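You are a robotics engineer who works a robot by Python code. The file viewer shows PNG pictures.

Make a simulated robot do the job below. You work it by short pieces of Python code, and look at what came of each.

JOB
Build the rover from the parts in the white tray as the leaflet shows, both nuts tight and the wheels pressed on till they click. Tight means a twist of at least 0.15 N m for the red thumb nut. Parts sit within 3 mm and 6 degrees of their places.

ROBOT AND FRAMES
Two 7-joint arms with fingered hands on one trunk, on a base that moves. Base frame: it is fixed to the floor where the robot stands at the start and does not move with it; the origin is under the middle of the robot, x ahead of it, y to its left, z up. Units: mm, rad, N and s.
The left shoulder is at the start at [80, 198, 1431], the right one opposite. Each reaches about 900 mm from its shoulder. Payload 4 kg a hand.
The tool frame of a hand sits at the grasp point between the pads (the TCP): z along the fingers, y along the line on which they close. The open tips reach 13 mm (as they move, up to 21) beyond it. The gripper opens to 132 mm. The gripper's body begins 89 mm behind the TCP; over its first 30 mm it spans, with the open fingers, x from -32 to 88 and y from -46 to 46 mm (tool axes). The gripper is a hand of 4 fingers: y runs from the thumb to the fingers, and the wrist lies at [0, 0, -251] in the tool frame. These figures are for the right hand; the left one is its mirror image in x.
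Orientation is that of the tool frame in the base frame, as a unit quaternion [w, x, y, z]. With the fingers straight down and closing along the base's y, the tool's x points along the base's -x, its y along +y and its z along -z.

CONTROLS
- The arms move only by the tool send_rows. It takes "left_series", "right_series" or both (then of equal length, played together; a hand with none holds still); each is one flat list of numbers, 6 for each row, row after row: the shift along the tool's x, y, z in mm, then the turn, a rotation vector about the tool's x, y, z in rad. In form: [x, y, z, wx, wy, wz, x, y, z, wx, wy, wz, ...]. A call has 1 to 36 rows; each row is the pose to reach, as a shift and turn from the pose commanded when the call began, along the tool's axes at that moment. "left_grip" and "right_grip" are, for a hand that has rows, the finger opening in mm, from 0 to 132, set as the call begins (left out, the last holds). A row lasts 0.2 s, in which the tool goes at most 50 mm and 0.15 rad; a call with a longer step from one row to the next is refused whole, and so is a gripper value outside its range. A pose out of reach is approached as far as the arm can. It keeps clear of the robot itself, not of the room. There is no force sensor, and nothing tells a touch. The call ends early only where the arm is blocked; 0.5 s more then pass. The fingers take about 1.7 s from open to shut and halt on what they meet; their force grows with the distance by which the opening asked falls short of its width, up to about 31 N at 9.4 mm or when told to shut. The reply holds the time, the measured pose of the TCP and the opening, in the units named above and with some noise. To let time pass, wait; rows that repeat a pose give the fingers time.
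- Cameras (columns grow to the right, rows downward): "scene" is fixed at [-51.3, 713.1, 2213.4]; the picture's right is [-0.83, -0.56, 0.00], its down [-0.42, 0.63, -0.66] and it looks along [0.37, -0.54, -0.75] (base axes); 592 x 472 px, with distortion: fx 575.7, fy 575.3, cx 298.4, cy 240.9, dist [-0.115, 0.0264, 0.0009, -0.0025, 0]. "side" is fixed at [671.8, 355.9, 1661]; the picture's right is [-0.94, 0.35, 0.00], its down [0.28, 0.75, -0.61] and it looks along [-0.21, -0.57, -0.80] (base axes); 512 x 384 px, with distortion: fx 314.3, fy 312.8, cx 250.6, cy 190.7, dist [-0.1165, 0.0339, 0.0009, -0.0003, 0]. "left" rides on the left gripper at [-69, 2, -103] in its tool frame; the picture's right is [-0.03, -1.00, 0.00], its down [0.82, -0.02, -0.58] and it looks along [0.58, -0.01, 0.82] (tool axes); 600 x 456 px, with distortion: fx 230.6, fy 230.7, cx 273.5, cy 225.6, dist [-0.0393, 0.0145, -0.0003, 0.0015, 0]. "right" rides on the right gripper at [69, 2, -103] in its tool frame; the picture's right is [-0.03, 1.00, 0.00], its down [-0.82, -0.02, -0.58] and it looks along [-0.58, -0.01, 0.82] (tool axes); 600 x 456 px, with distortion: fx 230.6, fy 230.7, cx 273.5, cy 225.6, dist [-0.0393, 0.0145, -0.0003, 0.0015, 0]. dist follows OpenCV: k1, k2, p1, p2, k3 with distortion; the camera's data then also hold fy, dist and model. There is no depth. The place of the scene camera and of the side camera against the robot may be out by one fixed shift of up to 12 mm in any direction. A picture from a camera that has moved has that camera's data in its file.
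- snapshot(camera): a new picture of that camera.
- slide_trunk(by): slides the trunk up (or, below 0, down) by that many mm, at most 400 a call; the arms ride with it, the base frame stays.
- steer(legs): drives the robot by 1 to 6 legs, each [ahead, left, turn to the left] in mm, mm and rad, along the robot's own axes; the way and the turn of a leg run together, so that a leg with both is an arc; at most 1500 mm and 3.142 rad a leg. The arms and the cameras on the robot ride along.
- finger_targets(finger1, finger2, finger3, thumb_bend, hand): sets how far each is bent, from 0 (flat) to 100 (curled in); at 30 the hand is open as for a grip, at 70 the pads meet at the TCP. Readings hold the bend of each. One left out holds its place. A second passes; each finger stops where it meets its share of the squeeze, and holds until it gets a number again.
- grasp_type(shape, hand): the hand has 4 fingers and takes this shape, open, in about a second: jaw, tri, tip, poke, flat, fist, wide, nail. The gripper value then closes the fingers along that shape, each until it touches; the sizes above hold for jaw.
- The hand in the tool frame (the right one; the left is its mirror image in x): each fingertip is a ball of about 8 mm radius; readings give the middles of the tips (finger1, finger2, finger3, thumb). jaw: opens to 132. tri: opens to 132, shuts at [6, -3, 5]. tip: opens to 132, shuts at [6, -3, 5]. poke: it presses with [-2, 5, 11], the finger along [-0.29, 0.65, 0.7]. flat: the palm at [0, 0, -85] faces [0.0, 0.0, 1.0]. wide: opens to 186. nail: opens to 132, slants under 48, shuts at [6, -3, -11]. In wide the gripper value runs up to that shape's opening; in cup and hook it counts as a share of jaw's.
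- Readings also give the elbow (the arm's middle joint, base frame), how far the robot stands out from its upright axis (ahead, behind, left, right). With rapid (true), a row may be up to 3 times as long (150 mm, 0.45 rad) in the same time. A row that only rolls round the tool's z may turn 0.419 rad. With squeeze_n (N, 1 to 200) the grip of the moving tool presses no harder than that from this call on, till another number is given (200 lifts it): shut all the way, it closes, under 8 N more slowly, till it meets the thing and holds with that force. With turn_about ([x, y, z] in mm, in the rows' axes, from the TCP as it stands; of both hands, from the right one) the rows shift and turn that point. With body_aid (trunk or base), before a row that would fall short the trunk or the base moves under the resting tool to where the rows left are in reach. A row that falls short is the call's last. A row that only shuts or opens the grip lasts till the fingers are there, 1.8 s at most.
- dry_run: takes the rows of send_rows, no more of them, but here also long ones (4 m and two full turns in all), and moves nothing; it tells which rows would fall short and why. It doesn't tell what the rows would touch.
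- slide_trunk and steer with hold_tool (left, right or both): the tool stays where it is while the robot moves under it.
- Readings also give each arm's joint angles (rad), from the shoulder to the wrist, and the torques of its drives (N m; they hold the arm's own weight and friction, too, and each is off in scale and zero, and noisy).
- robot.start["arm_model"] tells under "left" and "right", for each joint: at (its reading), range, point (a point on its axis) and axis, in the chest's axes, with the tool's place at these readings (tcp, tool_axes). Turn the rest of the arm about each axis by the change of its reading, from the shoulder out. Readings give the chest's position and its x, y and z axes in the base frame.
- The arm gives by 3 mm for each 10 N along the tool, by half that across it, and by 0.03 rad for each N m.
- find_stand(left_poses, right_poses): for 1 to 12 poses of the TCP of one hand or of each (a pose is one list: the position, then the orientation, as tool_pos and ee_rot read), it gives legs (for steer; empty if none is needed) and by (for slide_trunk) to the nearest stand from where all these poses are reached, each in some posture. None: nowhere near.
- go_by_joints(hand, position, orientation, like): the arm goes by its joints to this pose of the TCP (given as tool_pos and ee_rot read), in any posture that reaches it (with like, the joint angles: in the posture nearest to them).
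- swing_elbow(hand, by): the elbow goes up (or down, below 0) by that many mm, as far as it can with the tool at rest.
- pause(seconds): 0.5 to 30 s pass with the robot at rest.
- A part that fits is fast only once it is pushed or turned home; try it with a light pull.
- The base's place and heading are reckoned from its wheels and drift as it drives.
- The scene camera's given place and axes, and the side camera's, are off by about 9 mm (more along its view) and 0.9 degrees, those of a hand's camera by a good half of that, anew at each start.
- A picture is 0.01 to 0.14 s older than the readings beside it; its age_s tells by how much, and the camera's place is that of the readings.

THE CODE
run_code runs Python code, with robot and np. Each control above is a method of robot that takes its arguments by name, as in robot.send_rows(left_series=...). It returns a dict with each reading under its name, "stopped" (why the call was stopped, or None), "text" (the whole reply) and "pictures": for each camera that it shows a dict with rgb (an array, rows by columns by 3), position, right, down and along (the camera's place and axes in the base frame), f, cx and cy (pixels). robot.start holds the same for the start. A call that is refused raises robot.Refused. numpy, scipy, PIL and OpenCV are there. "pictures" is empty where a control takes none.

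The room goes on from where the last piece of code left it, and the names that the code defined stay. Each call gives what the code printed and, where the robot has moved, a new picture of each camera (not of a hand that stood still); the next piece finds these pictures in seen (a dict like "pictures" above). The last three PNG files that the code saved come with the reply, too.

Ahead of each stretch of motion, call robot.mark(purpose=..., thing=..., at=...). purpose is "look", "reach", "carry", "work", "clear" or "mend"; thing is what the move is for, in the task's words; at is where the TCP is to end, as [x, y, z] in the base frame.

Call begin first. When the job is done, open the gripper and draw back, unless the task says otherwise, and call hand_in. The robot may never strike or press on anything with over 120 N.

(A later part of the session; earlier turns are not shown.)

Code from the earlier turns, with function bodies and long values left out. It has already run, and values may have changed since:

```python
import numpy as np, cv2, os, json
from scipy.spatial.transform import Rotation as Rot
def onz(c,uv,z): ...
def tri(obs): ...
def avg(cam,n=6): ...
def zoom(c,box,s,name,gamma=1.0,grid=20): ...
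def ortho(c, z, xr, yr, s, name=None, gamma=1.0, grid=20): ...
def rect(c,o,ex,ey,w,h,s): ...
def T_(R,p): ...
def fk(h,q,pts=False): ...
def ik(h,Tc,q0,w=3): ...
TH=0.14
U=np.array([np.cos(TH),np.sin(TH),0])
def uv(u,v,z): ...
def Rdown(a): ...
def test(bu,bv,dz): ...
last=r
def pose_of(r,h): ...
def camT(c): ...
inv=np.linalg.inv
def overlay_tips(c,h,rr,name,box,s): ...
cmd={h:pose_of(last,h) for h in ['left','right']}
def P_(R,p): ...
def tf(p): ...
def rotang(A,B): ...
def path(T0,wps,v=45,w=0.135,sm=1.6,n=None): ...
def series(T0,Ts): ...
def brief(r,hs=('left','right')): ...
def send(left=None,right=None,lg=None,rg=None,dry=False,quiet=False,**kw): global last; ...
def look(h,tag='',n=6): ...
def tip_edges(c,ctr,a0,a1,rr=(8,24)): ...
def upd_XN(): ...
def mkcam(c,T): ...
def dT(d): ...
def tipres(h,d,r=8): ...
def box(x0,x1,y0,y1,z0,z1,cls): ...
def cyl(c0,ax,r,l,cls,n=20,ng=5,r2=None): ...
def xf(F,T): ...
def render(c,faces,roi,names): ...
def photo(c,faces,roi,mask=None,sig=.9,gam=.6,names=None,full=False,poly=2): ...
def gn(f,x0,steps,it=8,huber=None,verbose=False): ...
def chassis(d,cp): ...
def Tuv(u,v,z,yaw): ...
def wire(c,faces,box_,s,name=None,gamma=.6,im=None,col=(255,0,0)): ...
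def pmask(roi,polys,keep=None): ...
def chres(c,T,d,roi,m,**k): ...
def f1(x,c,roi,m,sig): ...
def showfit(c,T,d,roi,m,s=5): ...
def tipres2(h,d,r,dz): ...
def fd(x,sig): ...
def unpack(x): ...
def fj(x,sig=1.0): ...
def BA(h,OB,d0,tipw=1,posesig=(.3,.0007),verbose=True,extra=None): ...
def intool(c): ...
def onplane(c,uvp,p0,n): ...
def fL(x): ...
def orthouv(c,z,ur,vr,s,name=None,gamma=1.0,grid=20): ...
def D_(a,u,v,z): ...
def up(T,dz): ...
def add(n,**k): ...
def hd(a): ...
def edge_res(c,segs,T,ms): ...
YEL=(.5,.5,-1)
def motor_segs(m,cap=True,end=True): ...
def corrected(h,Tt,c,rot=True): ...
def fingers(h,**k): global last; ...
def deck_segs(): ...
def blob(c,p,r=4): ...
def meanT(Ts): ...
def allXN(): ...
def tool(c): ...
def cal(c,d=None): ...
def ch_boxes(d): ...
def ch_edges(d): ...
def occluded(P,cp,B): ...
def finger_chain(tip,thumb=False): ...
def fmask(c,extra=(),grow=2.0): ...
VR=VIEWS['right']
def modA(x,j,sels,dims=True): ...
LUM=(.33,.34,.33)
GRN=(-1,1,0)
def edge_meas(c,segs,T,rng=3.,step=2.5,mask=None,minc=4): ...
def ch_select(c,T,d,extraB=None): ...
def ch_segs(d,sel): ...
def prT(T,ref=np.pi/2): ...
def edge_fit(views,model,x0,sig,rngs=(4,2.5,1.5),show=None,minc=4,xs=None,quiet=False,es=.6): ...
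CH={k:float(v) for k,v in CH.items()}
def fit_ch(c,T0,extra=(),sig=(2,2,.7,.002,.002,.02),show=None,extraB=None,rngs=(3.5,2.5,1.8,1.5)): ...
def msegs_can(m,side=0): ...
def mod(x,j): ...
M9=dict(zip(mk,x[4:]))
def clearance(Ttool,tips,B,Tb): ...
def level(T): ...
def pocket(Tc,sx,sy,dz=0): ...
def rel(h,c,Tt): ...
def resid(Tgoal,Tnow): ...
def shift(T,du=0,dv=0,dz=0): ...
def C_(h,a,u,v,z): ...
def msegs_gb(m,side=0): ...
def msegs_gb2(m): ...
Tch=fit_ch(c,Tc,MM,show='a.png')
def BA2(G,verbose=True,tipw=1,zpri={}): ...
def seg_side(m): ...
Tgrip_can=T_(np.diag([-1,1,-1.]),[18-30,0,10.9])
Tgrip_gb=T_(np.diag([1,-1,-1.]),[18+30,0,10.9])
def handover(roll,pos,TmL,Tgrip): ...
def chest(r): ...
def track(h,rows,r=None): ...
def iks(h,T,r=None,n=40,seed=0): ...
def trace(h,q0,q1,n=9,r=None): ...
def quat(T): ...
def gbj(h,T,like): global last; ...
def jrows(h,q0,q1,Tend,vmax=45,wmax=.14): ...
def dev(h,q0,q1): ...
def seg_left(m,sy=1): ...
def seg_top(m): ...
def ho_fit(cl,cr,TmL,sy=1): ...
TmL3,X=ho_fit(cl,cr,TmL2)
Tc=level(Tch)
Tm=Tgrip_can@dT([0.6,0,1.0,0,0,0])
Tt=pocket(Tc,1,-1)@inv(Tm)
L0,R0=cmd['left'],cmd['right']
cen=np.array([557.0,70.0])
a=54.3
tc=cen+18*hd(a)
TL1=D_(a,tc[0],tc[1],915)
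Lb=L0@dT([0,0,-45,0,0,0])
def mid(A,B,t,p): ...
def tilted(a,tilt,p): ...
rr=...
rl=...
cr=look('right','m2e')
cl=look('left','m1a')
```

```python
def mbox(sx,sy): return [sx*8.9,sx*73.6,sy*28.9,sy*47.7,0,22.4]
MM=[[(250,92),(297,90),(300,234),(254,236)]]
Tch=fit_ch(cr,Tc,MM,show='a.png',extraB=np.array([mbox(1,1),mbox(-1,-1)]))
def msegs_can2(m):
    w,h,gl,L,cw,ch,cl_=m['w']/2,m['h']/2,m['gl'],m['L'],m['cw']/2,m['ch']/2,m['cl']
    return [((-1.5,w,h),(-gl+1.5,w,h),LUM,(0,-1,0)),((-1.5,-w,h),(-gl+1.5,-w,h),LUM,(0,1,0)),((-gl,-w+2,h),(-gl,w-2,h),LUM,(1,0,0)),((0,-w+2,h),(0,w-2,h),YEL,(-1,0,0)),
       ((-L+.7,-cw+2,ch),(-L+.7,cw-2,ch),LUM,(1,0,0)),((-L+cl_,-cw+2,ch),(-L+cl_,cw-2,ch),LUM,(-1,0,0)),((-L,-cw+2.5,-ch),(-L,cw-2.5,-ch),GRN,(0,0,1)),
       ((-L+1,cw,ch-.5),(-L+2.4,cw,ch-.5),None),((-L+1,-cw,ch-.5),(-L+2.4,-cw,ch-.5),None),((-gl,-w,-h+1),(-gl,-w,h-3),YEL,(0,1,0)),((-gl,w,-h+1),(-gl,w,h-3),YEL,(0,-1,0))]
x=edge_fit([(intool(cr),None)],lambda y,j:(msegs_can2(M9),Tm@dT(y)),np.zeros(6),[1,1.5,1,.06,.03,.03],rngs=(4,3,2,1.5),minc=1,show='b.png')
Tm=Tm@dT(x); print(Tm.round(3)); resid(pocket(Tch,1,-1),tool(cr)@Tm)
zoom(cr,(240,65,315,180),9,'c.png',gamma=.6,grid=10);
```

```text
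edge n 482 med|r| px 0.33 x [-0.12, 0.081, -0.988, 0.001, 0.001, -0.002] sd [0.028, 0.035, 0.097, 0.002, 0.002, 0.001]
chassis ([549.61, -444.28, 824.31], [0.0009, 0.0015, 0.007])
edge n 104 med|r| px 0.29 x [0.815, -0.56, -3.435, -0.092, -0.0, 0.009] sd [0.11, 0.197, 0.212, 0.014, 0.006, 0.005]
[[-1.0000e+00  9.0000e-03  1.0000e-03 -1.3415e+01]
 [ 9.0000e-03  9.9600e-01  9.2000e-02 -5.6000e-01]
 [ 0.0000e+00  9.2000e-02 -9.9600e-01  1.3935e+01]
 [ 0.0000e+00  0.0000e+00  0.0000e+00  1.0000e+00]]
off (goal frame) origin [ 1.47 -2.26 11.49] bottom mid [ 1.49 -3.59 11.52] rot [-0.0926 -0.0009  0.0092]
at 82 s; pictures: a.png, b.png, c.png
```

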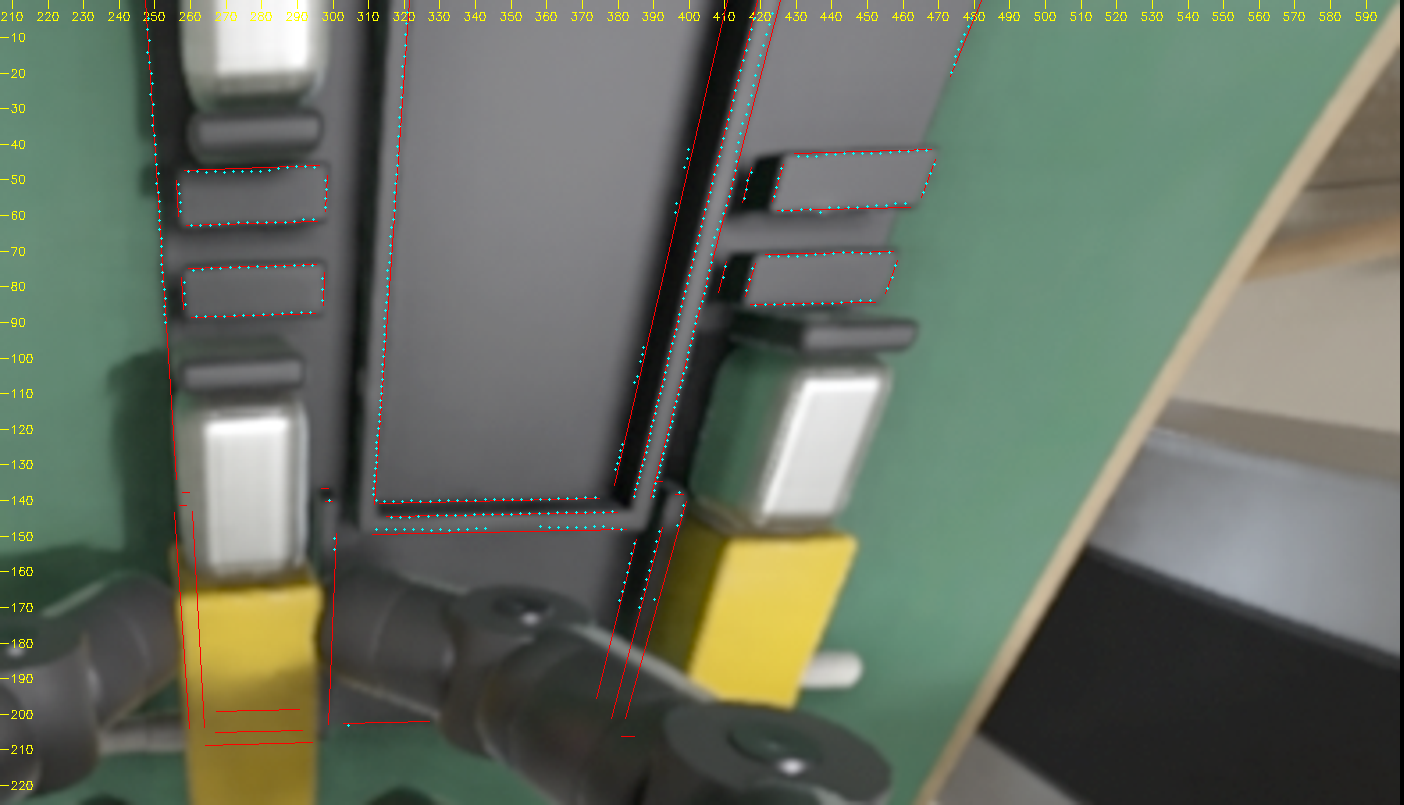

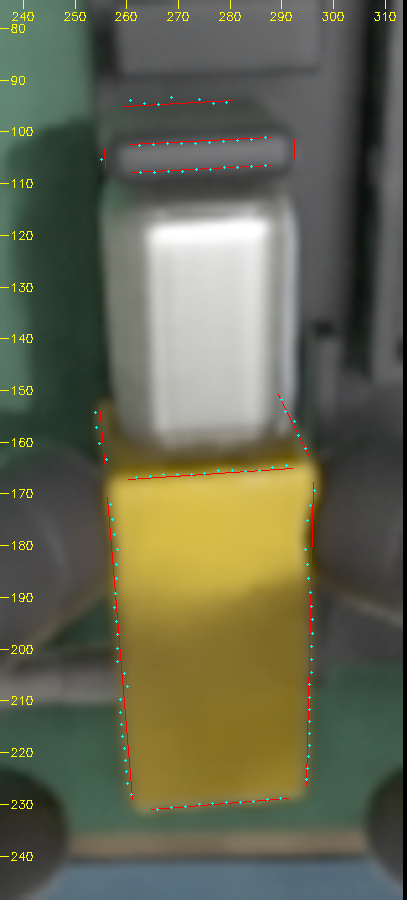

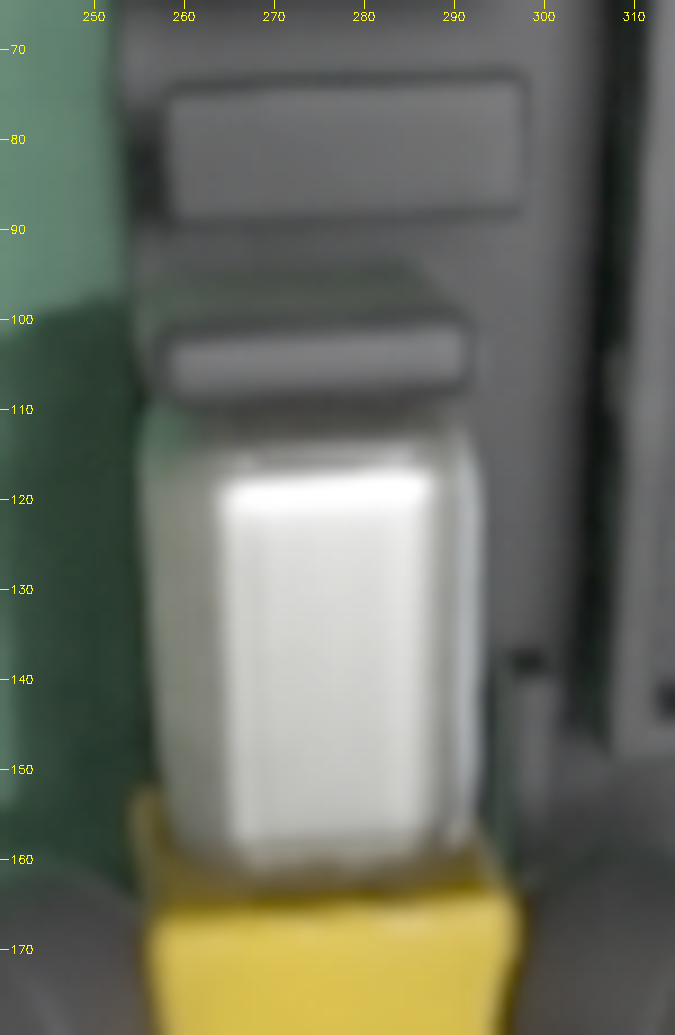

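```python
Tc=level(Tch); Tm=Tm@dT([-.3,0,.7,0,0,0])
Tt=pocket(Tc,1,-1)@inv(Tm); print(tf(Tt[:3,3]),clearance(Tt,last['right_fingertips'],ch_boxes(CH),Tc))
r=send(right=path(cmd['right'],[rel('right',cr,up(Tt,10.5))],v=4,w=.05))
c=look('right','m2f')
Tch=fit_ch(c,Tc,MM,extraB=np.array([mbox(1,1),mbox(-1,-1)])); resid(pocket(Tch,1,-1),tool(c)@Tm)
x=edge_fit([(intool(c),None)],lambda y,j:(msegs_can2(M9),Tm@dT(y)),np.zeros(6),[1,1.5,1,.02,.02,.03],rngs=(2,1.5),minc=1)
resid(pocket(Tch,1,-1),tool(c)@Tm@dT(x))
zoom(c,(235,60,320,235),6,'c.png',gamma=.55,grid=10);
```

```text
[ 588.09312203 -383.52034528  848.7479978 ] [(4.6, 14, [43.0, -24.0, 20.0]), (5.6, 23, [79.0, -12.0, 27.0]), (7.3, 13, [79.0, -62.0, 18.0]), (3.3, 13, [42.0, -55.0, 18.0])]
right uvz [ 586.7 -383.7  859.1] meas-cmd [ 0.4  0.3 -1.3] [ 0.001  0.002 -0.002] open 16.0 q [-0.04, 0.05, 0.38, 1.24, 0.77, -2.18, -2.34] tau [-0.31, 10.86, 9.39, 5.92, -0.03, -0.23, -0.02]
t 83.0 stopped None [] trunk [-836.0, 4.0]
edge n 522 med|r| px 0.36 x [-0.057, 1.092, 1.09, -0.001, 0.001, 0.001] sd [0.03, 0.037, 0.094, 0.002, 0.002, 0.001]
chassis ([548.52, -444.35, 825.4], [-0.0009, 0.0011, 0.0078])
off (goal frame) origin [ 0.06  0.29 10.01] bottom mid [0.09 0.34 9.93] rot [ 0.0014 -0.0025 -0.0012]
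edge n 104 med|r| px 0.32 x [0.279, -0.219, -0.773, -0.0, 0.002, -0.011] sd [0.118, 0.182, 0.211, 0.011, 0.006, 0.005]
off (goal frame) origin [0.34 0.07 9.23] bottom mid [0.35 0.48 9.22] rot [ 0.0014 -0.0004 -0.0125]
at 83 s; pictures: scene, right, side, c.png
```

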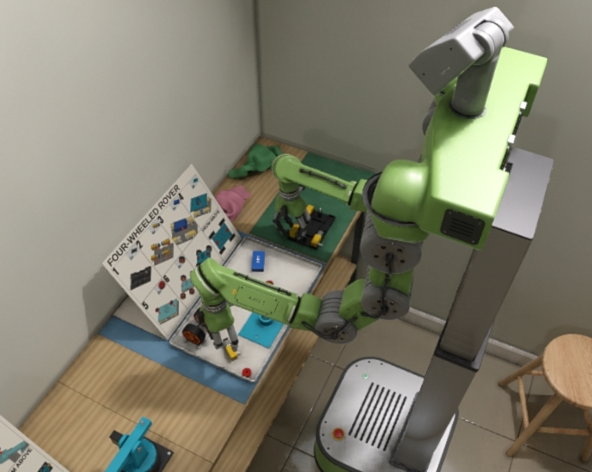

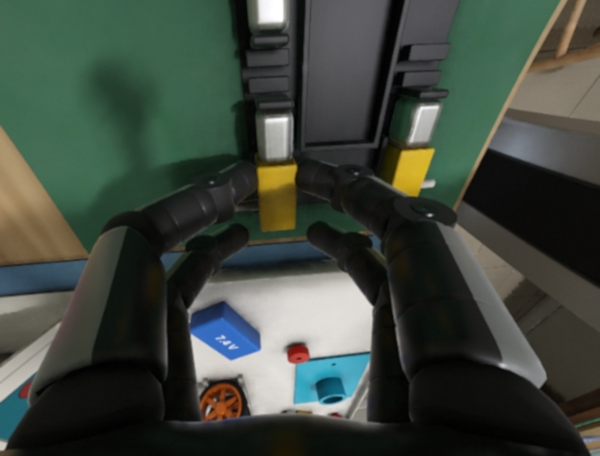

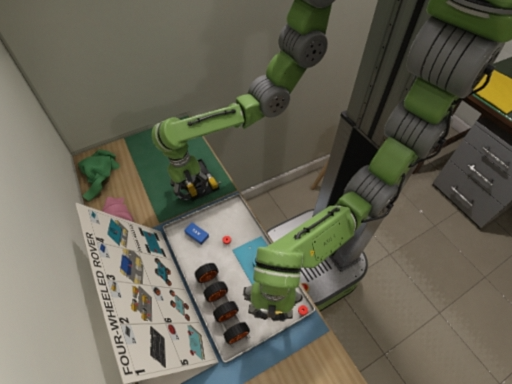

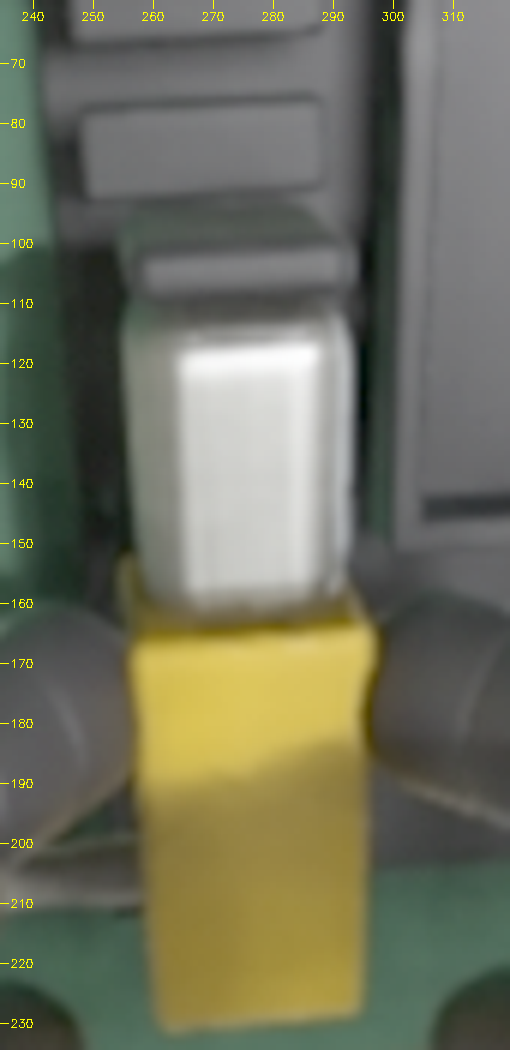

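```python
T0=cmd['right']
r=send(right=path(T0,[(shift(T0,.35,-.2,-1),1.5),(shift(T0,.35,-.2,-9.8),3)]))
c=look('right','m2g')
Tc2=fit_ch(c,Tch,MM,extraB=np.array([mbox(1,1),mbox(-1,-1)]))
x=edge_fit([(intool(c),None)],lambda y,j:(msegs_can2(M9),Tm@dT(y)),np.zeros(6),[1,1.5,1,.02,.02,.03],rngs=(2,1.5),minc=1)
resid(pocket(Tc2,1,-1),tool(c)@Tm@dT(x))
zoom(c,(235,60,320,235),5,'c.png',gamma=.55,grid=10);
```

```text
right uvz [ 586.2 -383.6  851.5] meas-cmd [-0.5  0.7  0.9] [-0.002  0.002 -0.002] open 15.8 q [-0.03, 0.06, 0.35, 1.22, 0.75, -2.14, -2.36] tau [-1.17, 9.78, 8.42, 5.85, 0.0, -0.05, 0.02]
t 84.4 stopped None [] trunk [-836.0, 4.0]
edge n 499 med|r| px 0.37 x [0.169, -0.088, 0.06, -0.002, 0.0, 0.0] sd [0.031, 0.035, 0.085, 0.002, 0.002, 0.001]
chassis ([548.61, -444.18, 825.46], [-0.0026, 0.0013, 0.008])
edge n 80 med|r| px 0.24 x [-0.469, -0.691, 0.032, -0.012, 0.033, -0.018] sd [0.125, 0.185, 0.543, 0.012, 0.008, 0.004]
off (goal frame) origin [-1.18 -0.37  1.11] bottom mid [-1.52  0.16  2.16] rot [-0.0096  0.033  -0.0198]
at 84 s; pictures: scene, right, side, c.png
```

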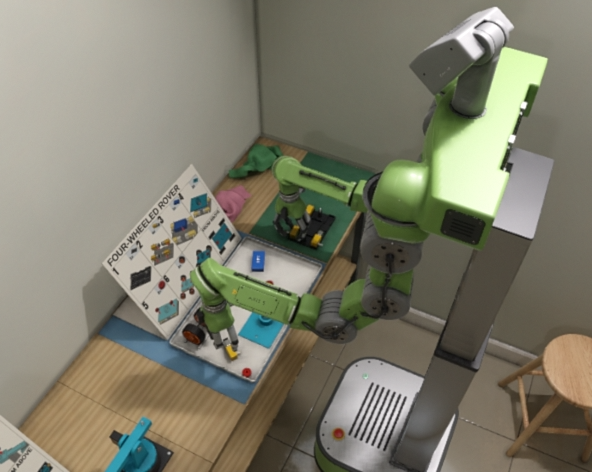

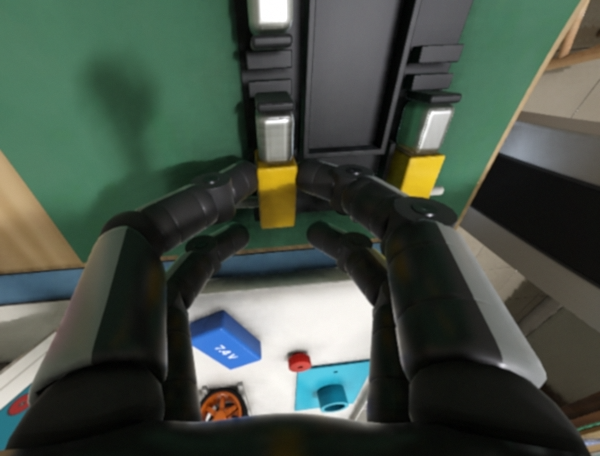

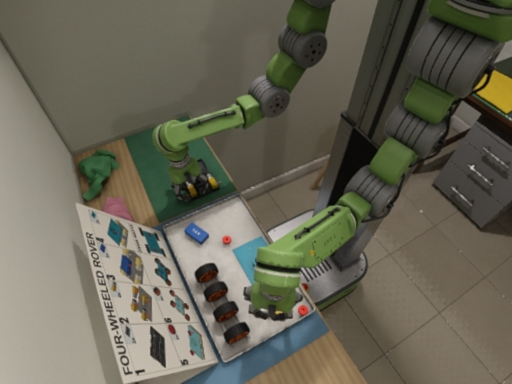

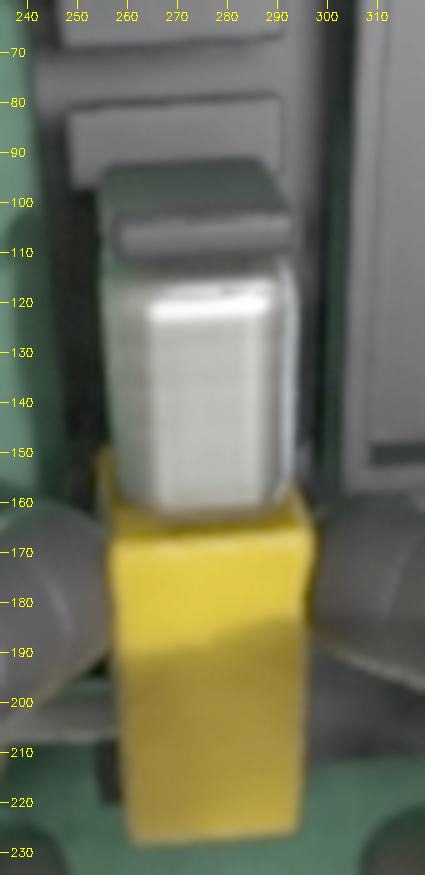

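```python
x=edge_fit([(intool(c),None)],lambda y,j:(msegs_can2(M9),Tm@dT(y)),np.zeros(6),[2,1.5,5,.02,.3,.03],xs=[0,0,-4,0,.14,0],rngs=(4,3,2,1.5),minc=1,show='a.png')
Tmp=Tm@dT(x); resid(pocket(Tc2,1,-1),tool(c)@Tmp)
X=inv(Tc2)@tool(c)@Tmp
for n,p in (('cap foot',[-64.7,0,-10.1]),('gb foot',[0,0,-11.2]),('gb top',[0,0,11.2]),('gb in foot',[-37,0,-11.2])): print(n,(X@np.r_[p,1])[:3].round(2))
print((inv(Tc2)@tool(c))[:3,3].round(2),(inv(Tch)@tool(VR[-2]))[:3,3].round(2))
```

```text
edge n 107 med|r| px 0.31 x [-0.294, -0.062, -3.877, -0.004, 0.086, -0.008] sd [0.126, 0.198, 0.22, 0.011, 0.005, 0.005]
off (goal frame) origin [-1.    0.26 -2.8 ] bottom mid [-1.84  0.56 -0.02] rot [-0.0015  0.0858 -0.0095]
cap foot [  7.28 -37.43   3.88]
gb foot [ 71.64 -38.05  -2.76]
gb top [ 73.56 -38.02  19.56]
gb in foot [ 34.78 -37.69   0.41]
[ 59.78 -38.6   25.51] [ 60.52 -38.62  34.41]
at 84 s; pictures: a.png
```

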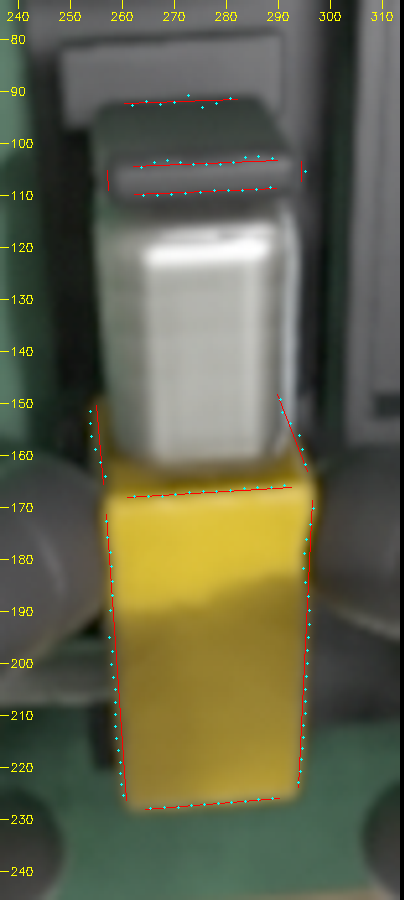

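```python
T0=cmd['right']
robot.mark(purpose='mend',thing='motor',at=list(shift(T0,0,2.3,1.5)[:3,3]))
r=send(right=path(T0,[(shift(T0,0,0,1.8),1.5),(shift(T0,0,2.3,1.8),1.5)]))
c=look('right','m2h')
Tc2=fit_ch(c,Tc2,MM,extraB=np.array([mbox(1,1),mbox(-1,-1)])); print((inv(Tc2)@tool(c))[:3,3].round(2))
x=edge_fit([(intool(c),None)],lambda y,j:(msegs_can2(M9),Tmp@dT(y)),np.zeros(6),[2,1.5,2,.02,.05,.03],rngs=(3,2,1.5),minc=1)
X=inv(Tc2)@tool(c)@Tmp@dT(x)
for n,p in (('cap foot',[-64.7,0,-10.1]),('gb foot',[0,0,-11.2])): print(n,(X@np.r_[p,1])[:3].round(2))
zoom(c,(235,60,320,235),6,'c.png',gamma=.55,grid=10);
```

```text
right uvz [ 586.5 -382.6  851.8] meas-cmd [-0.2 -0.6 -0.6] [ 0.001  0.002 -0.002] open 15.9 q [-0.04, 0.06, 0.36, 1.22, 0.75, -2.15, -2.35] tau [-0.71, 10.51, 9.01, 6.14, -0.06, -0.14, -0.02]
t 85.6 stopped None [] trunk [-836.0, 4.0]
edge n 521 med|r| px 0.37 x [-0.632, 0.41, 0.902, -0.001, 0.001, 0.001] sd [0.029, 0.035, 0.086, 0.002, 0.002, 0.001]
chassis ([548.2, -444.81, 826.36], [-0.0037, 0.0019, 0.0088])
[ 61.7  -38.52  26.28]
edge n 99 med|r| px 0.3 x [-0.334, -0.192, 0.573, -0.012, 0.0, -0.001] sd [0.239, 0.182, 0.23, 0.011, 0.008, 0.004]
cap foot [  8.98 -37.53   5.11]
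gb foot [ 73.36 -38.25  -1.35]
at 86 s; pictures: scene, side, c.png
```

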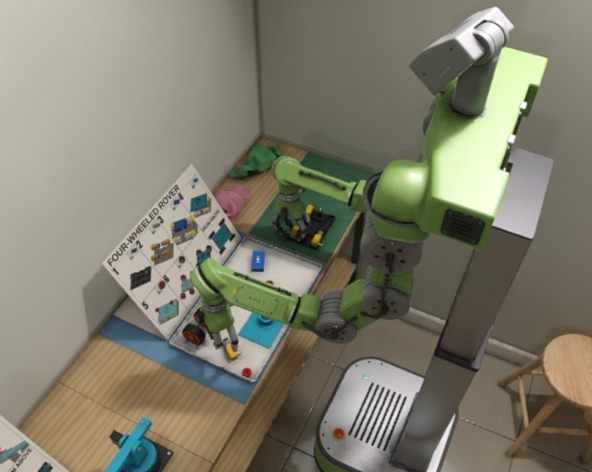

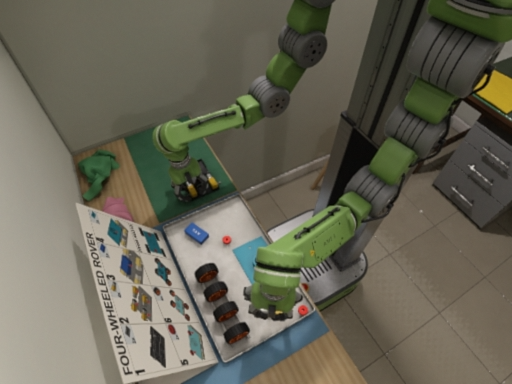

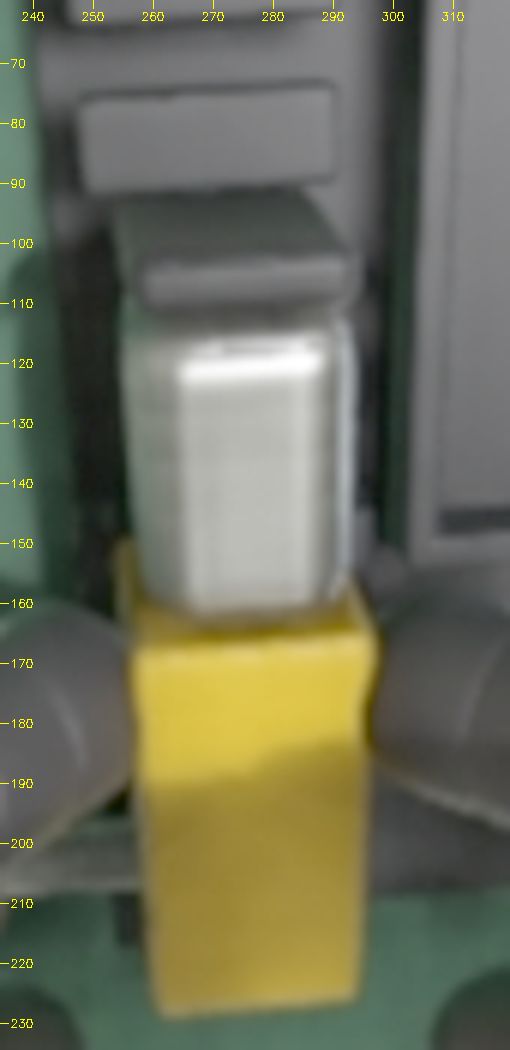

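```python
def about(T,p,rv):
    R=Rot.from_rotvec(rv).as_matrix(); return T_(R,p-R@p)@T
T0=cmd['right']; off=T0[:3,3]-tool(c)[:3,3]
piv=(Tc2@np.array([73.5,-38.3,1.5,1]))[:3]+off
T1=shift(T0,.3,.7,0); T2=about(T1,piv+uv(.3,.7,0),Tc2[:3,1]*-.09); T3=shift(T2,0,0,-1.3)
robot.mark(purpose='mend',thing='motor',at=list(T3[:3,3]))
r=send(right=path(T0,[(T1,1),T2,(T3,1.5)],w=.03))
c=look('right','m2i')
Tc2=fit_ch(c,Tc2,MM,extraB=np.array([mbox(1,1),mbox(-1,-1)])); print((inv(Tc2)@tool(c))[:3,3].round(2))
x=edge_fit([(intool(c),None)],lambda y,j:(msegs_can2(M9),Tmp@dT(y)),np.zeros(6),[2,1.5,2,.02,.05,.03],rngs=(3,2,1.5),minc=1)
X=inv(Tc2)@tool(c)@Tmp@dT(x)
for n,p in (('cap foot',[-64.7,0,-10.1]),('gb foot',[0,0,-11.2])): print(n,(X@np.r_[p,1])[:3].round(2))
zoom(c,(235,60,320,235),6,'c.png',gamma=.55,grid=10);
```

```text
right uvz [ 587.6 -382.5  851.1] meas-cmd [0.6 0.9 1.1] [ 0.002  0.001 -0.001] open 15.9 q [0.02, 0.06, 0.35, 1.22, 0.83, -2.14, -2.41] tau [-0.83, 10.64, 9.02, 6.25, 0.03, -0.07, -0.01]
t 87.1 stopped None [] trunk [-836.0, 4.0]
edge n 607 med|r| px 0.37 x [0.996, -0.843, -0.288, -0.002, 0.001, -0.003] sd [0.028, 0.034, 0.08, 0.001, 0.001, 0.001]
chassis ([549.04, -443.81, 826.08], [-0.0055, 0.0027, 0.0057])
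[ 60.89 -38.84  24.2 ]
edge n 108 med|r| px 0.33 x [-0.088, 0.146, 0.42, 0.004, -0.008, 0.006] sd [0.132, 0.192, 0.212, 0.012, 0.005, 0.006]
cap foot [ 10.6  -37.95  -2.28]
gb foot [ 75.31 -37.97  -2.43]
at 87 s; pictures: scene, right, side, c.png
```

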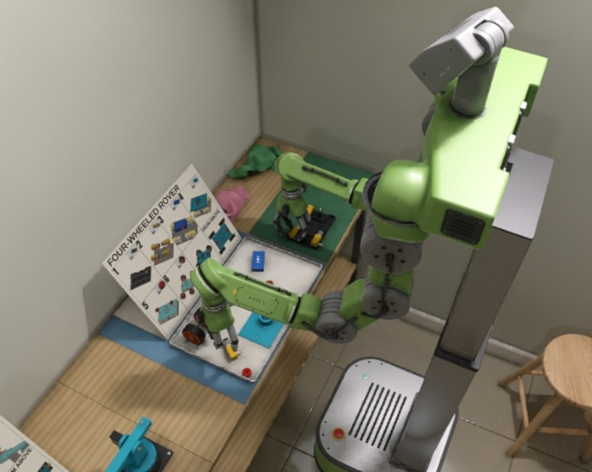

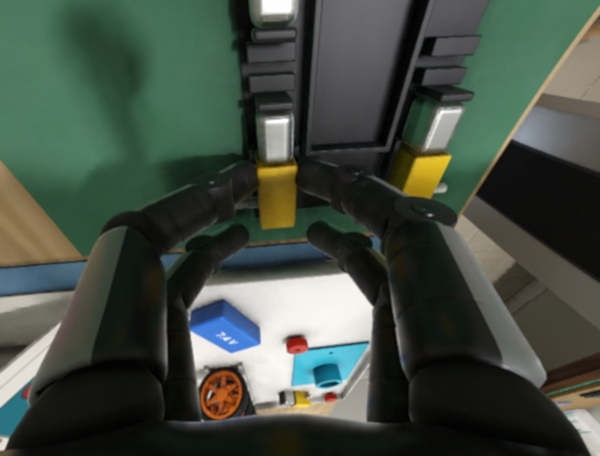

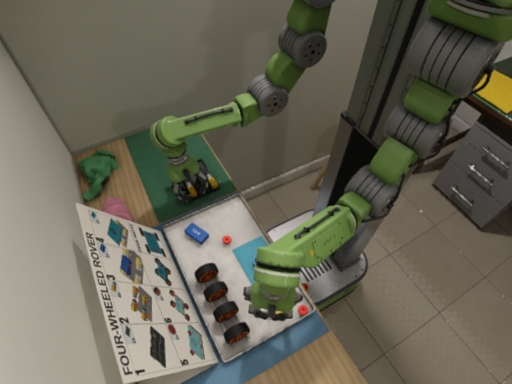

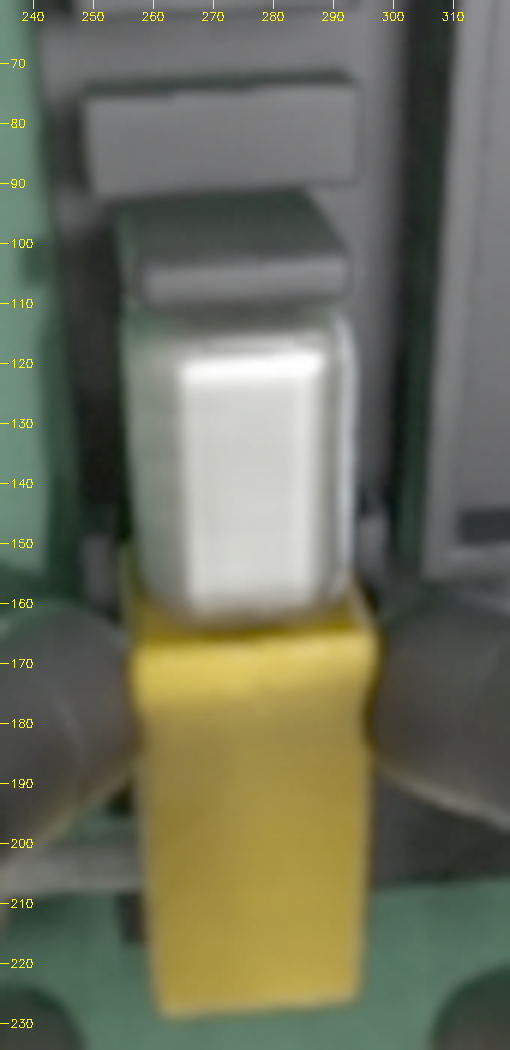

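```python
x=edge_fit([(cal(cl),None)],lambda x,j:(seg_side(M9),Tuv(x[0],x[1],x[2]-11.2,np.radians(x[3]))),[530.7,88.9,847.3,144.3],[2,2,.4,3],rngs=(4,2,1.5),minc=2)
cen=np.array(x[:2])-32.2*hd(x[3]); a=x[3]-90; tc=cen+18*hd(a)
Tg=rel('left',cl,D_(a,tc[0],tc[1],847.2)); Tg[:3,:3]=Rdown(TH+np.radians(a)); print(tf(Tg[:3,3]))
print('rim',tf(onz(cal(cl),[(440,128),(330,186),(250,229)],838)).round(1),'nut',tf(onz(cal(cl),(397.5,138),839.5)).round(1))
T0=cmd['right']
robot.mark(purpose='reach',thing='motor',at=list(Tg[:3,3]))
Tup=up(T0,55); Tup[:3,:3]=Rdown(TH+np.radians(262))
r=send(right=[T0,T0]+path(T0,[(up(T0,16),8),(Tup,15)]),left=path(cmd['left'],[(up(Tg,25),18),(Tg,9)]),rg=31)
c=look('right','m2j'); zoom(c,(200,0,460,260),4,'a.png',gamma=.55,grid=10)
cl=look('left','m1b'); zoom(cl,(120,90,460,300),3.5,'b.png',gamma=.8,grid=10)
x=edge_fit([(cal(cl),None)],lambda x,j:(seg_side(M9),Tuv(x[0],x[1],x[2]-11.2,np.radians(x[3]))),x,[2,2,.6,3],rngs=(3,2,1.5),minc=2)
TmL=inv(tool(cl))@Tuv(x[0],x[1],x[2]-11.2,np.radians(x[3])); print(TmL.round(2))
```

```text
edge n 58 med|r| px 0.1 x [529.488, 89.626, 847.036, 143.943] sd [0.139, 0.179, 0.356, 0.418]
[566.30004048  84.98294093 846.86996351]
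rim [[450.3 123.3 838. ]
 [536.6 119.7 838. ]
 [617.6 117.  838. ]] nut [478.5 112.2 839.5]
left uvz [566.5  83.6 847.5] meas-cmd [ 0.2 -1.4  0.6] [-0.002 -0.001  0.002] open 77.2 q [0.23, -0.01, 0.28, 1.4, 0.7, -2.06, -0.17] tau [0.01, 9.37, 9.11, 6.9, -0.03, 0.01, -0.22]
right uvz [ 587.7 -382.4  905.1] meas-cmd [0.7 1.  0.1] [ 0.001 -0.002 -0.   ] open 30.7 q [-0.04, -0.08, 0.51, 1.38, 0.83, -2.28, -2.14] tau [-0.59, 10.03, 9.19, 6.04, 0.03, -0.18, -0.03]
t 89.3 stopped None [] trunk [-836.0, 4.0]
edge n 84 med|r| px 0.23 x [530.025, 89.204, 846.516, 144.071] sd [0.095, 0.136, 0.204, 0.287]
[[  0.    -1.    -0.   -17.08]
 [ -1.    -0.     0.   -33.01]
 [ -0.     0.    -1.    12.2 ]
 [  0.     0.     0.     1.  ]]
at 89 s; pictures: scene, right, left, side, a.png, b.png
```

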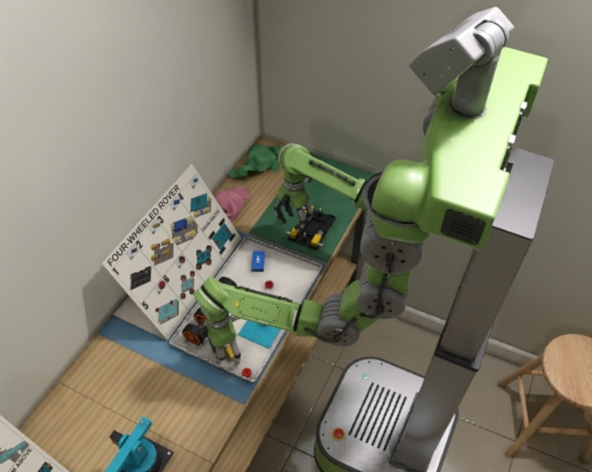

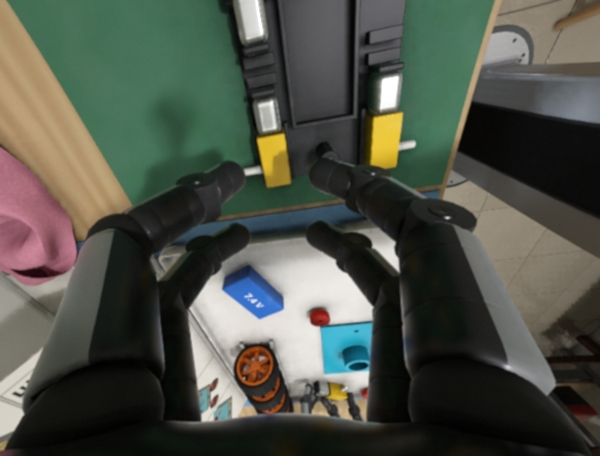

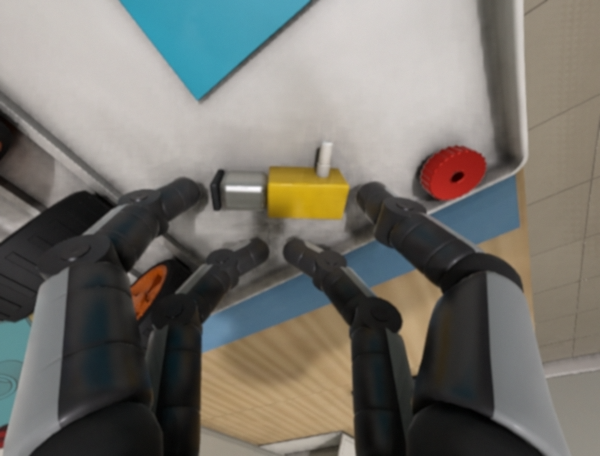

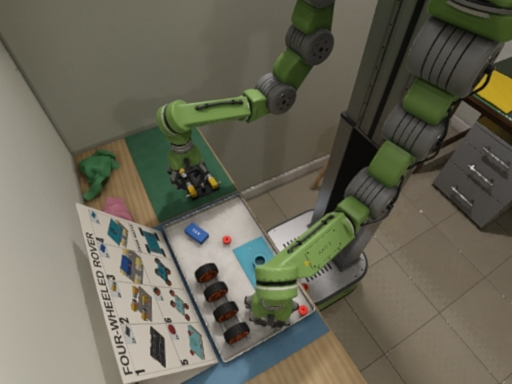

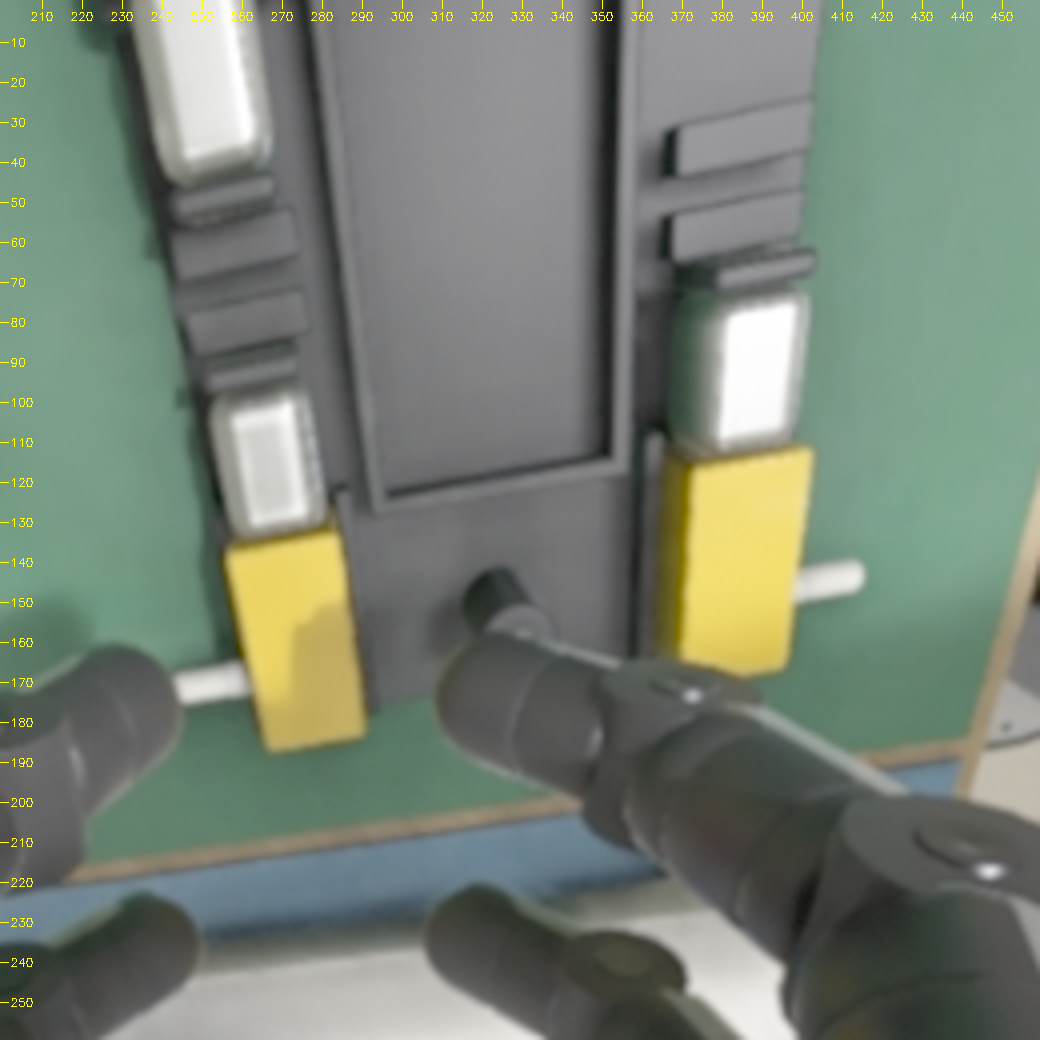

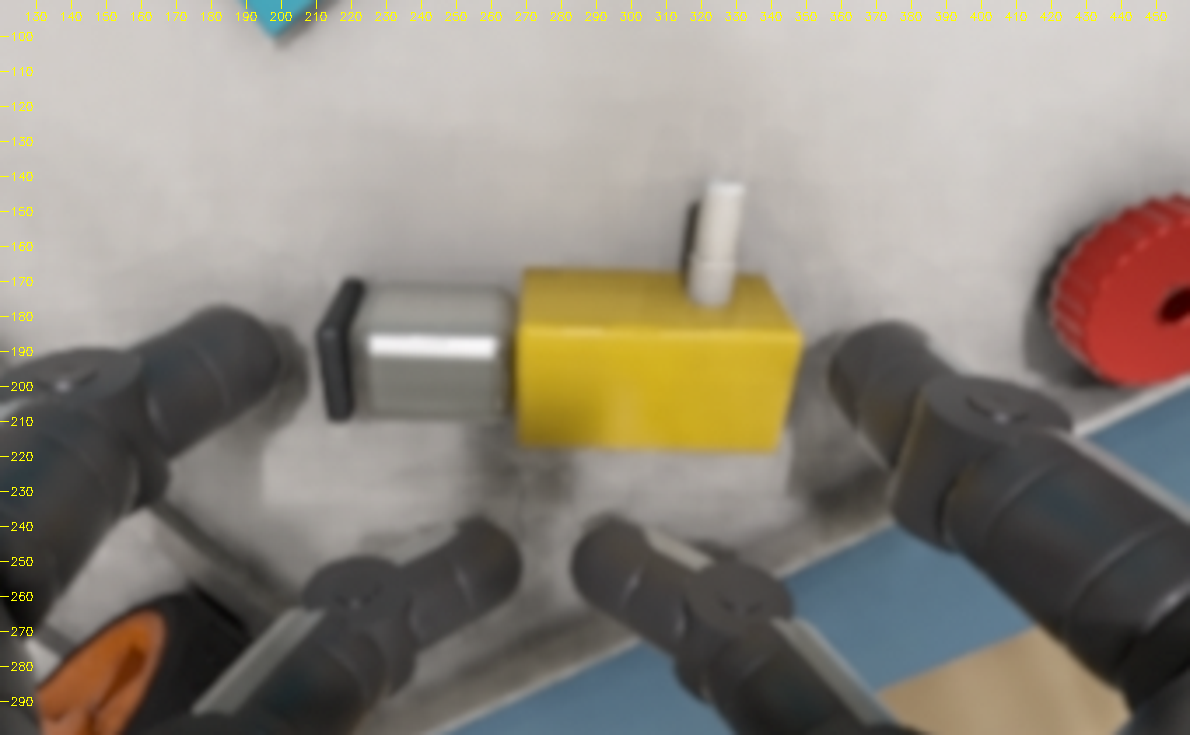

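```python
T0=cmd['left']
r=send(left=[shift(T0,0,0,-1.3)],quiet=True)
r=fingers('left',finger1=62,thumb_bend=52)
TmL=TmL3.copy()
TL,TR=handover(np.pi,uv(520,-205,1000),TmL,Tgrip_gb); TRs=TR@dT([0,0,-45,0,0,0]); print(rotang(TRs,tilted(180,90,[0,0,0])),rotang(TL,tilted(90,-90,[0,0,0])))
L0,R0=cmd['left'],cmd['right']
rl=path(L0,[(up(L0,18),12),(shift(L0,-8,-8,65),28),tilted(70,-35,uv(535,-20,965)),tilted(83,-70,uv(525,-130,985)),TL],w=.145)
rr=path(R0,[tilted(235,30,uv(572,-350,945)),tilted(205,62,uv(555,-300,985)),TRs],n=len(rl))
track('left',rl); track('right',rr)
robot.mark(purpose='carry',thing='motor',at=list(TL[:3,3]))
r=send(left=rl,right=rr)
cr=look('right','ho4'); cl=look('left','ho4'); print(r['left_fingertips'])
TmL3,X=ho_fit(cl,cr,TmL); print(X.round(3))
```

```text
left uvz [566.6  84.6 847.6] meas-cmd [ 0.3 -0.4  2. ] [-0.002 -0.001  0.002] open 61.0 q [0.23, -0.0, 0.28, 1.4, 0.69, -2.05, -0.17] tau [-0.2, 9.52, 9.26, 6.53, 0.1, -0.02, -0.14]
t 91.2 stopped None [] trunk [-836.0, 4.0]
[[-18.3, 38.9, 5.9], [18.2, 9.7, 5.5], [18.3, -12.4, 4.9], [-18.1, -36.9, 5.6]] [51.0, 68.0, 68.0, 53.0]
0.025599129176888984 6.2925919401893495e-16
left n 17 err 0.0 q [0.19, -0.21, 0.57, 0.87, 2.27, -2.17, 0.43] min [0.19, -0.31, 0.28, 0.87, 0.7, -2.57, -0.16] max [0.36, -0.0, 0.84, 1.49, 2.27, -2.06, 0.6] elbow [ 247.    8. 1116.]
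right n 17 err 0.0 q [0.33, -0.21, 0.75, 0.7, 2.35, -2.36, -1.05] min [-0.02, -0.24, 0.52, 0.7, 0.87, -2.4, -2.11] max [0.34, -0.07, 0.82, 1.36, 2.35, -2.29, -1.05] elbow [ 266. -424. 1135.]
left uvz [ 518.5 -191.7  984.7] meas-cmd [-1.   0.5  1. ] [0.001 0.007 0.001] open 61.0 q [0.19, -0.21, 0.55, 0.91, 2.27, -2.18, 0.44] tau [0.92, 7.11, 9.26, 6.36, 0.93, 0.55, -0.2]
right uvz [ 533.4 -261.5  999.1] meas-cmd [-1.2  0.4 -1.1] [ 0.    -0.003  0.002] open 30.9 q [0.33, -0.21, 0.72, 0.75, 2.35, -2.36, -1.03] tau [-0.54, 8.18, 8.11, 4.73, 0.89, 0.5, -0.03]
t 95.0 stopped None [] trunk [-836.0, 4.0]
[[-18.2, 40.3, 6.4], [18.2, 9.7, 5.5], [18.3, -12.4, 4.9], [-18.0, -35.5, 6.2]]
edge n 94 med|r| px 0.3 x [-0.143, 0.254, -0.622, 0.019, -0.005, 0.026] sd [0.128, 0.193, 0.333, 0.006, 0.011, 0.007]
in right by left cam [47.43  1.55 54.93] [-3.122 -0.054 -0.009]
edge n 61 med|r| px 0.32 x [0.98, -1.142, -0.616, 0.003, -0.003, 0.012] sd [0.152, 0.181, 0.425, 0.01, 0.009, 0.007]
[[ 1.0000e+00  2.2000e-02  3.0000e-03  4.8366e+01]
 [ 2.2000e-02 -1.0000e+00  2.1000e-02  2.7150e+00]
 [ 3.0000e-03 -2.1000e-02 -1.0000e+00  5.5573e+01]
 [ 0.0000e+00  0.0000e+00  0.0000e+00  1.0000e+00]]
at 95 s; pictures: scene, right, left, side, a.png, b.png
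```

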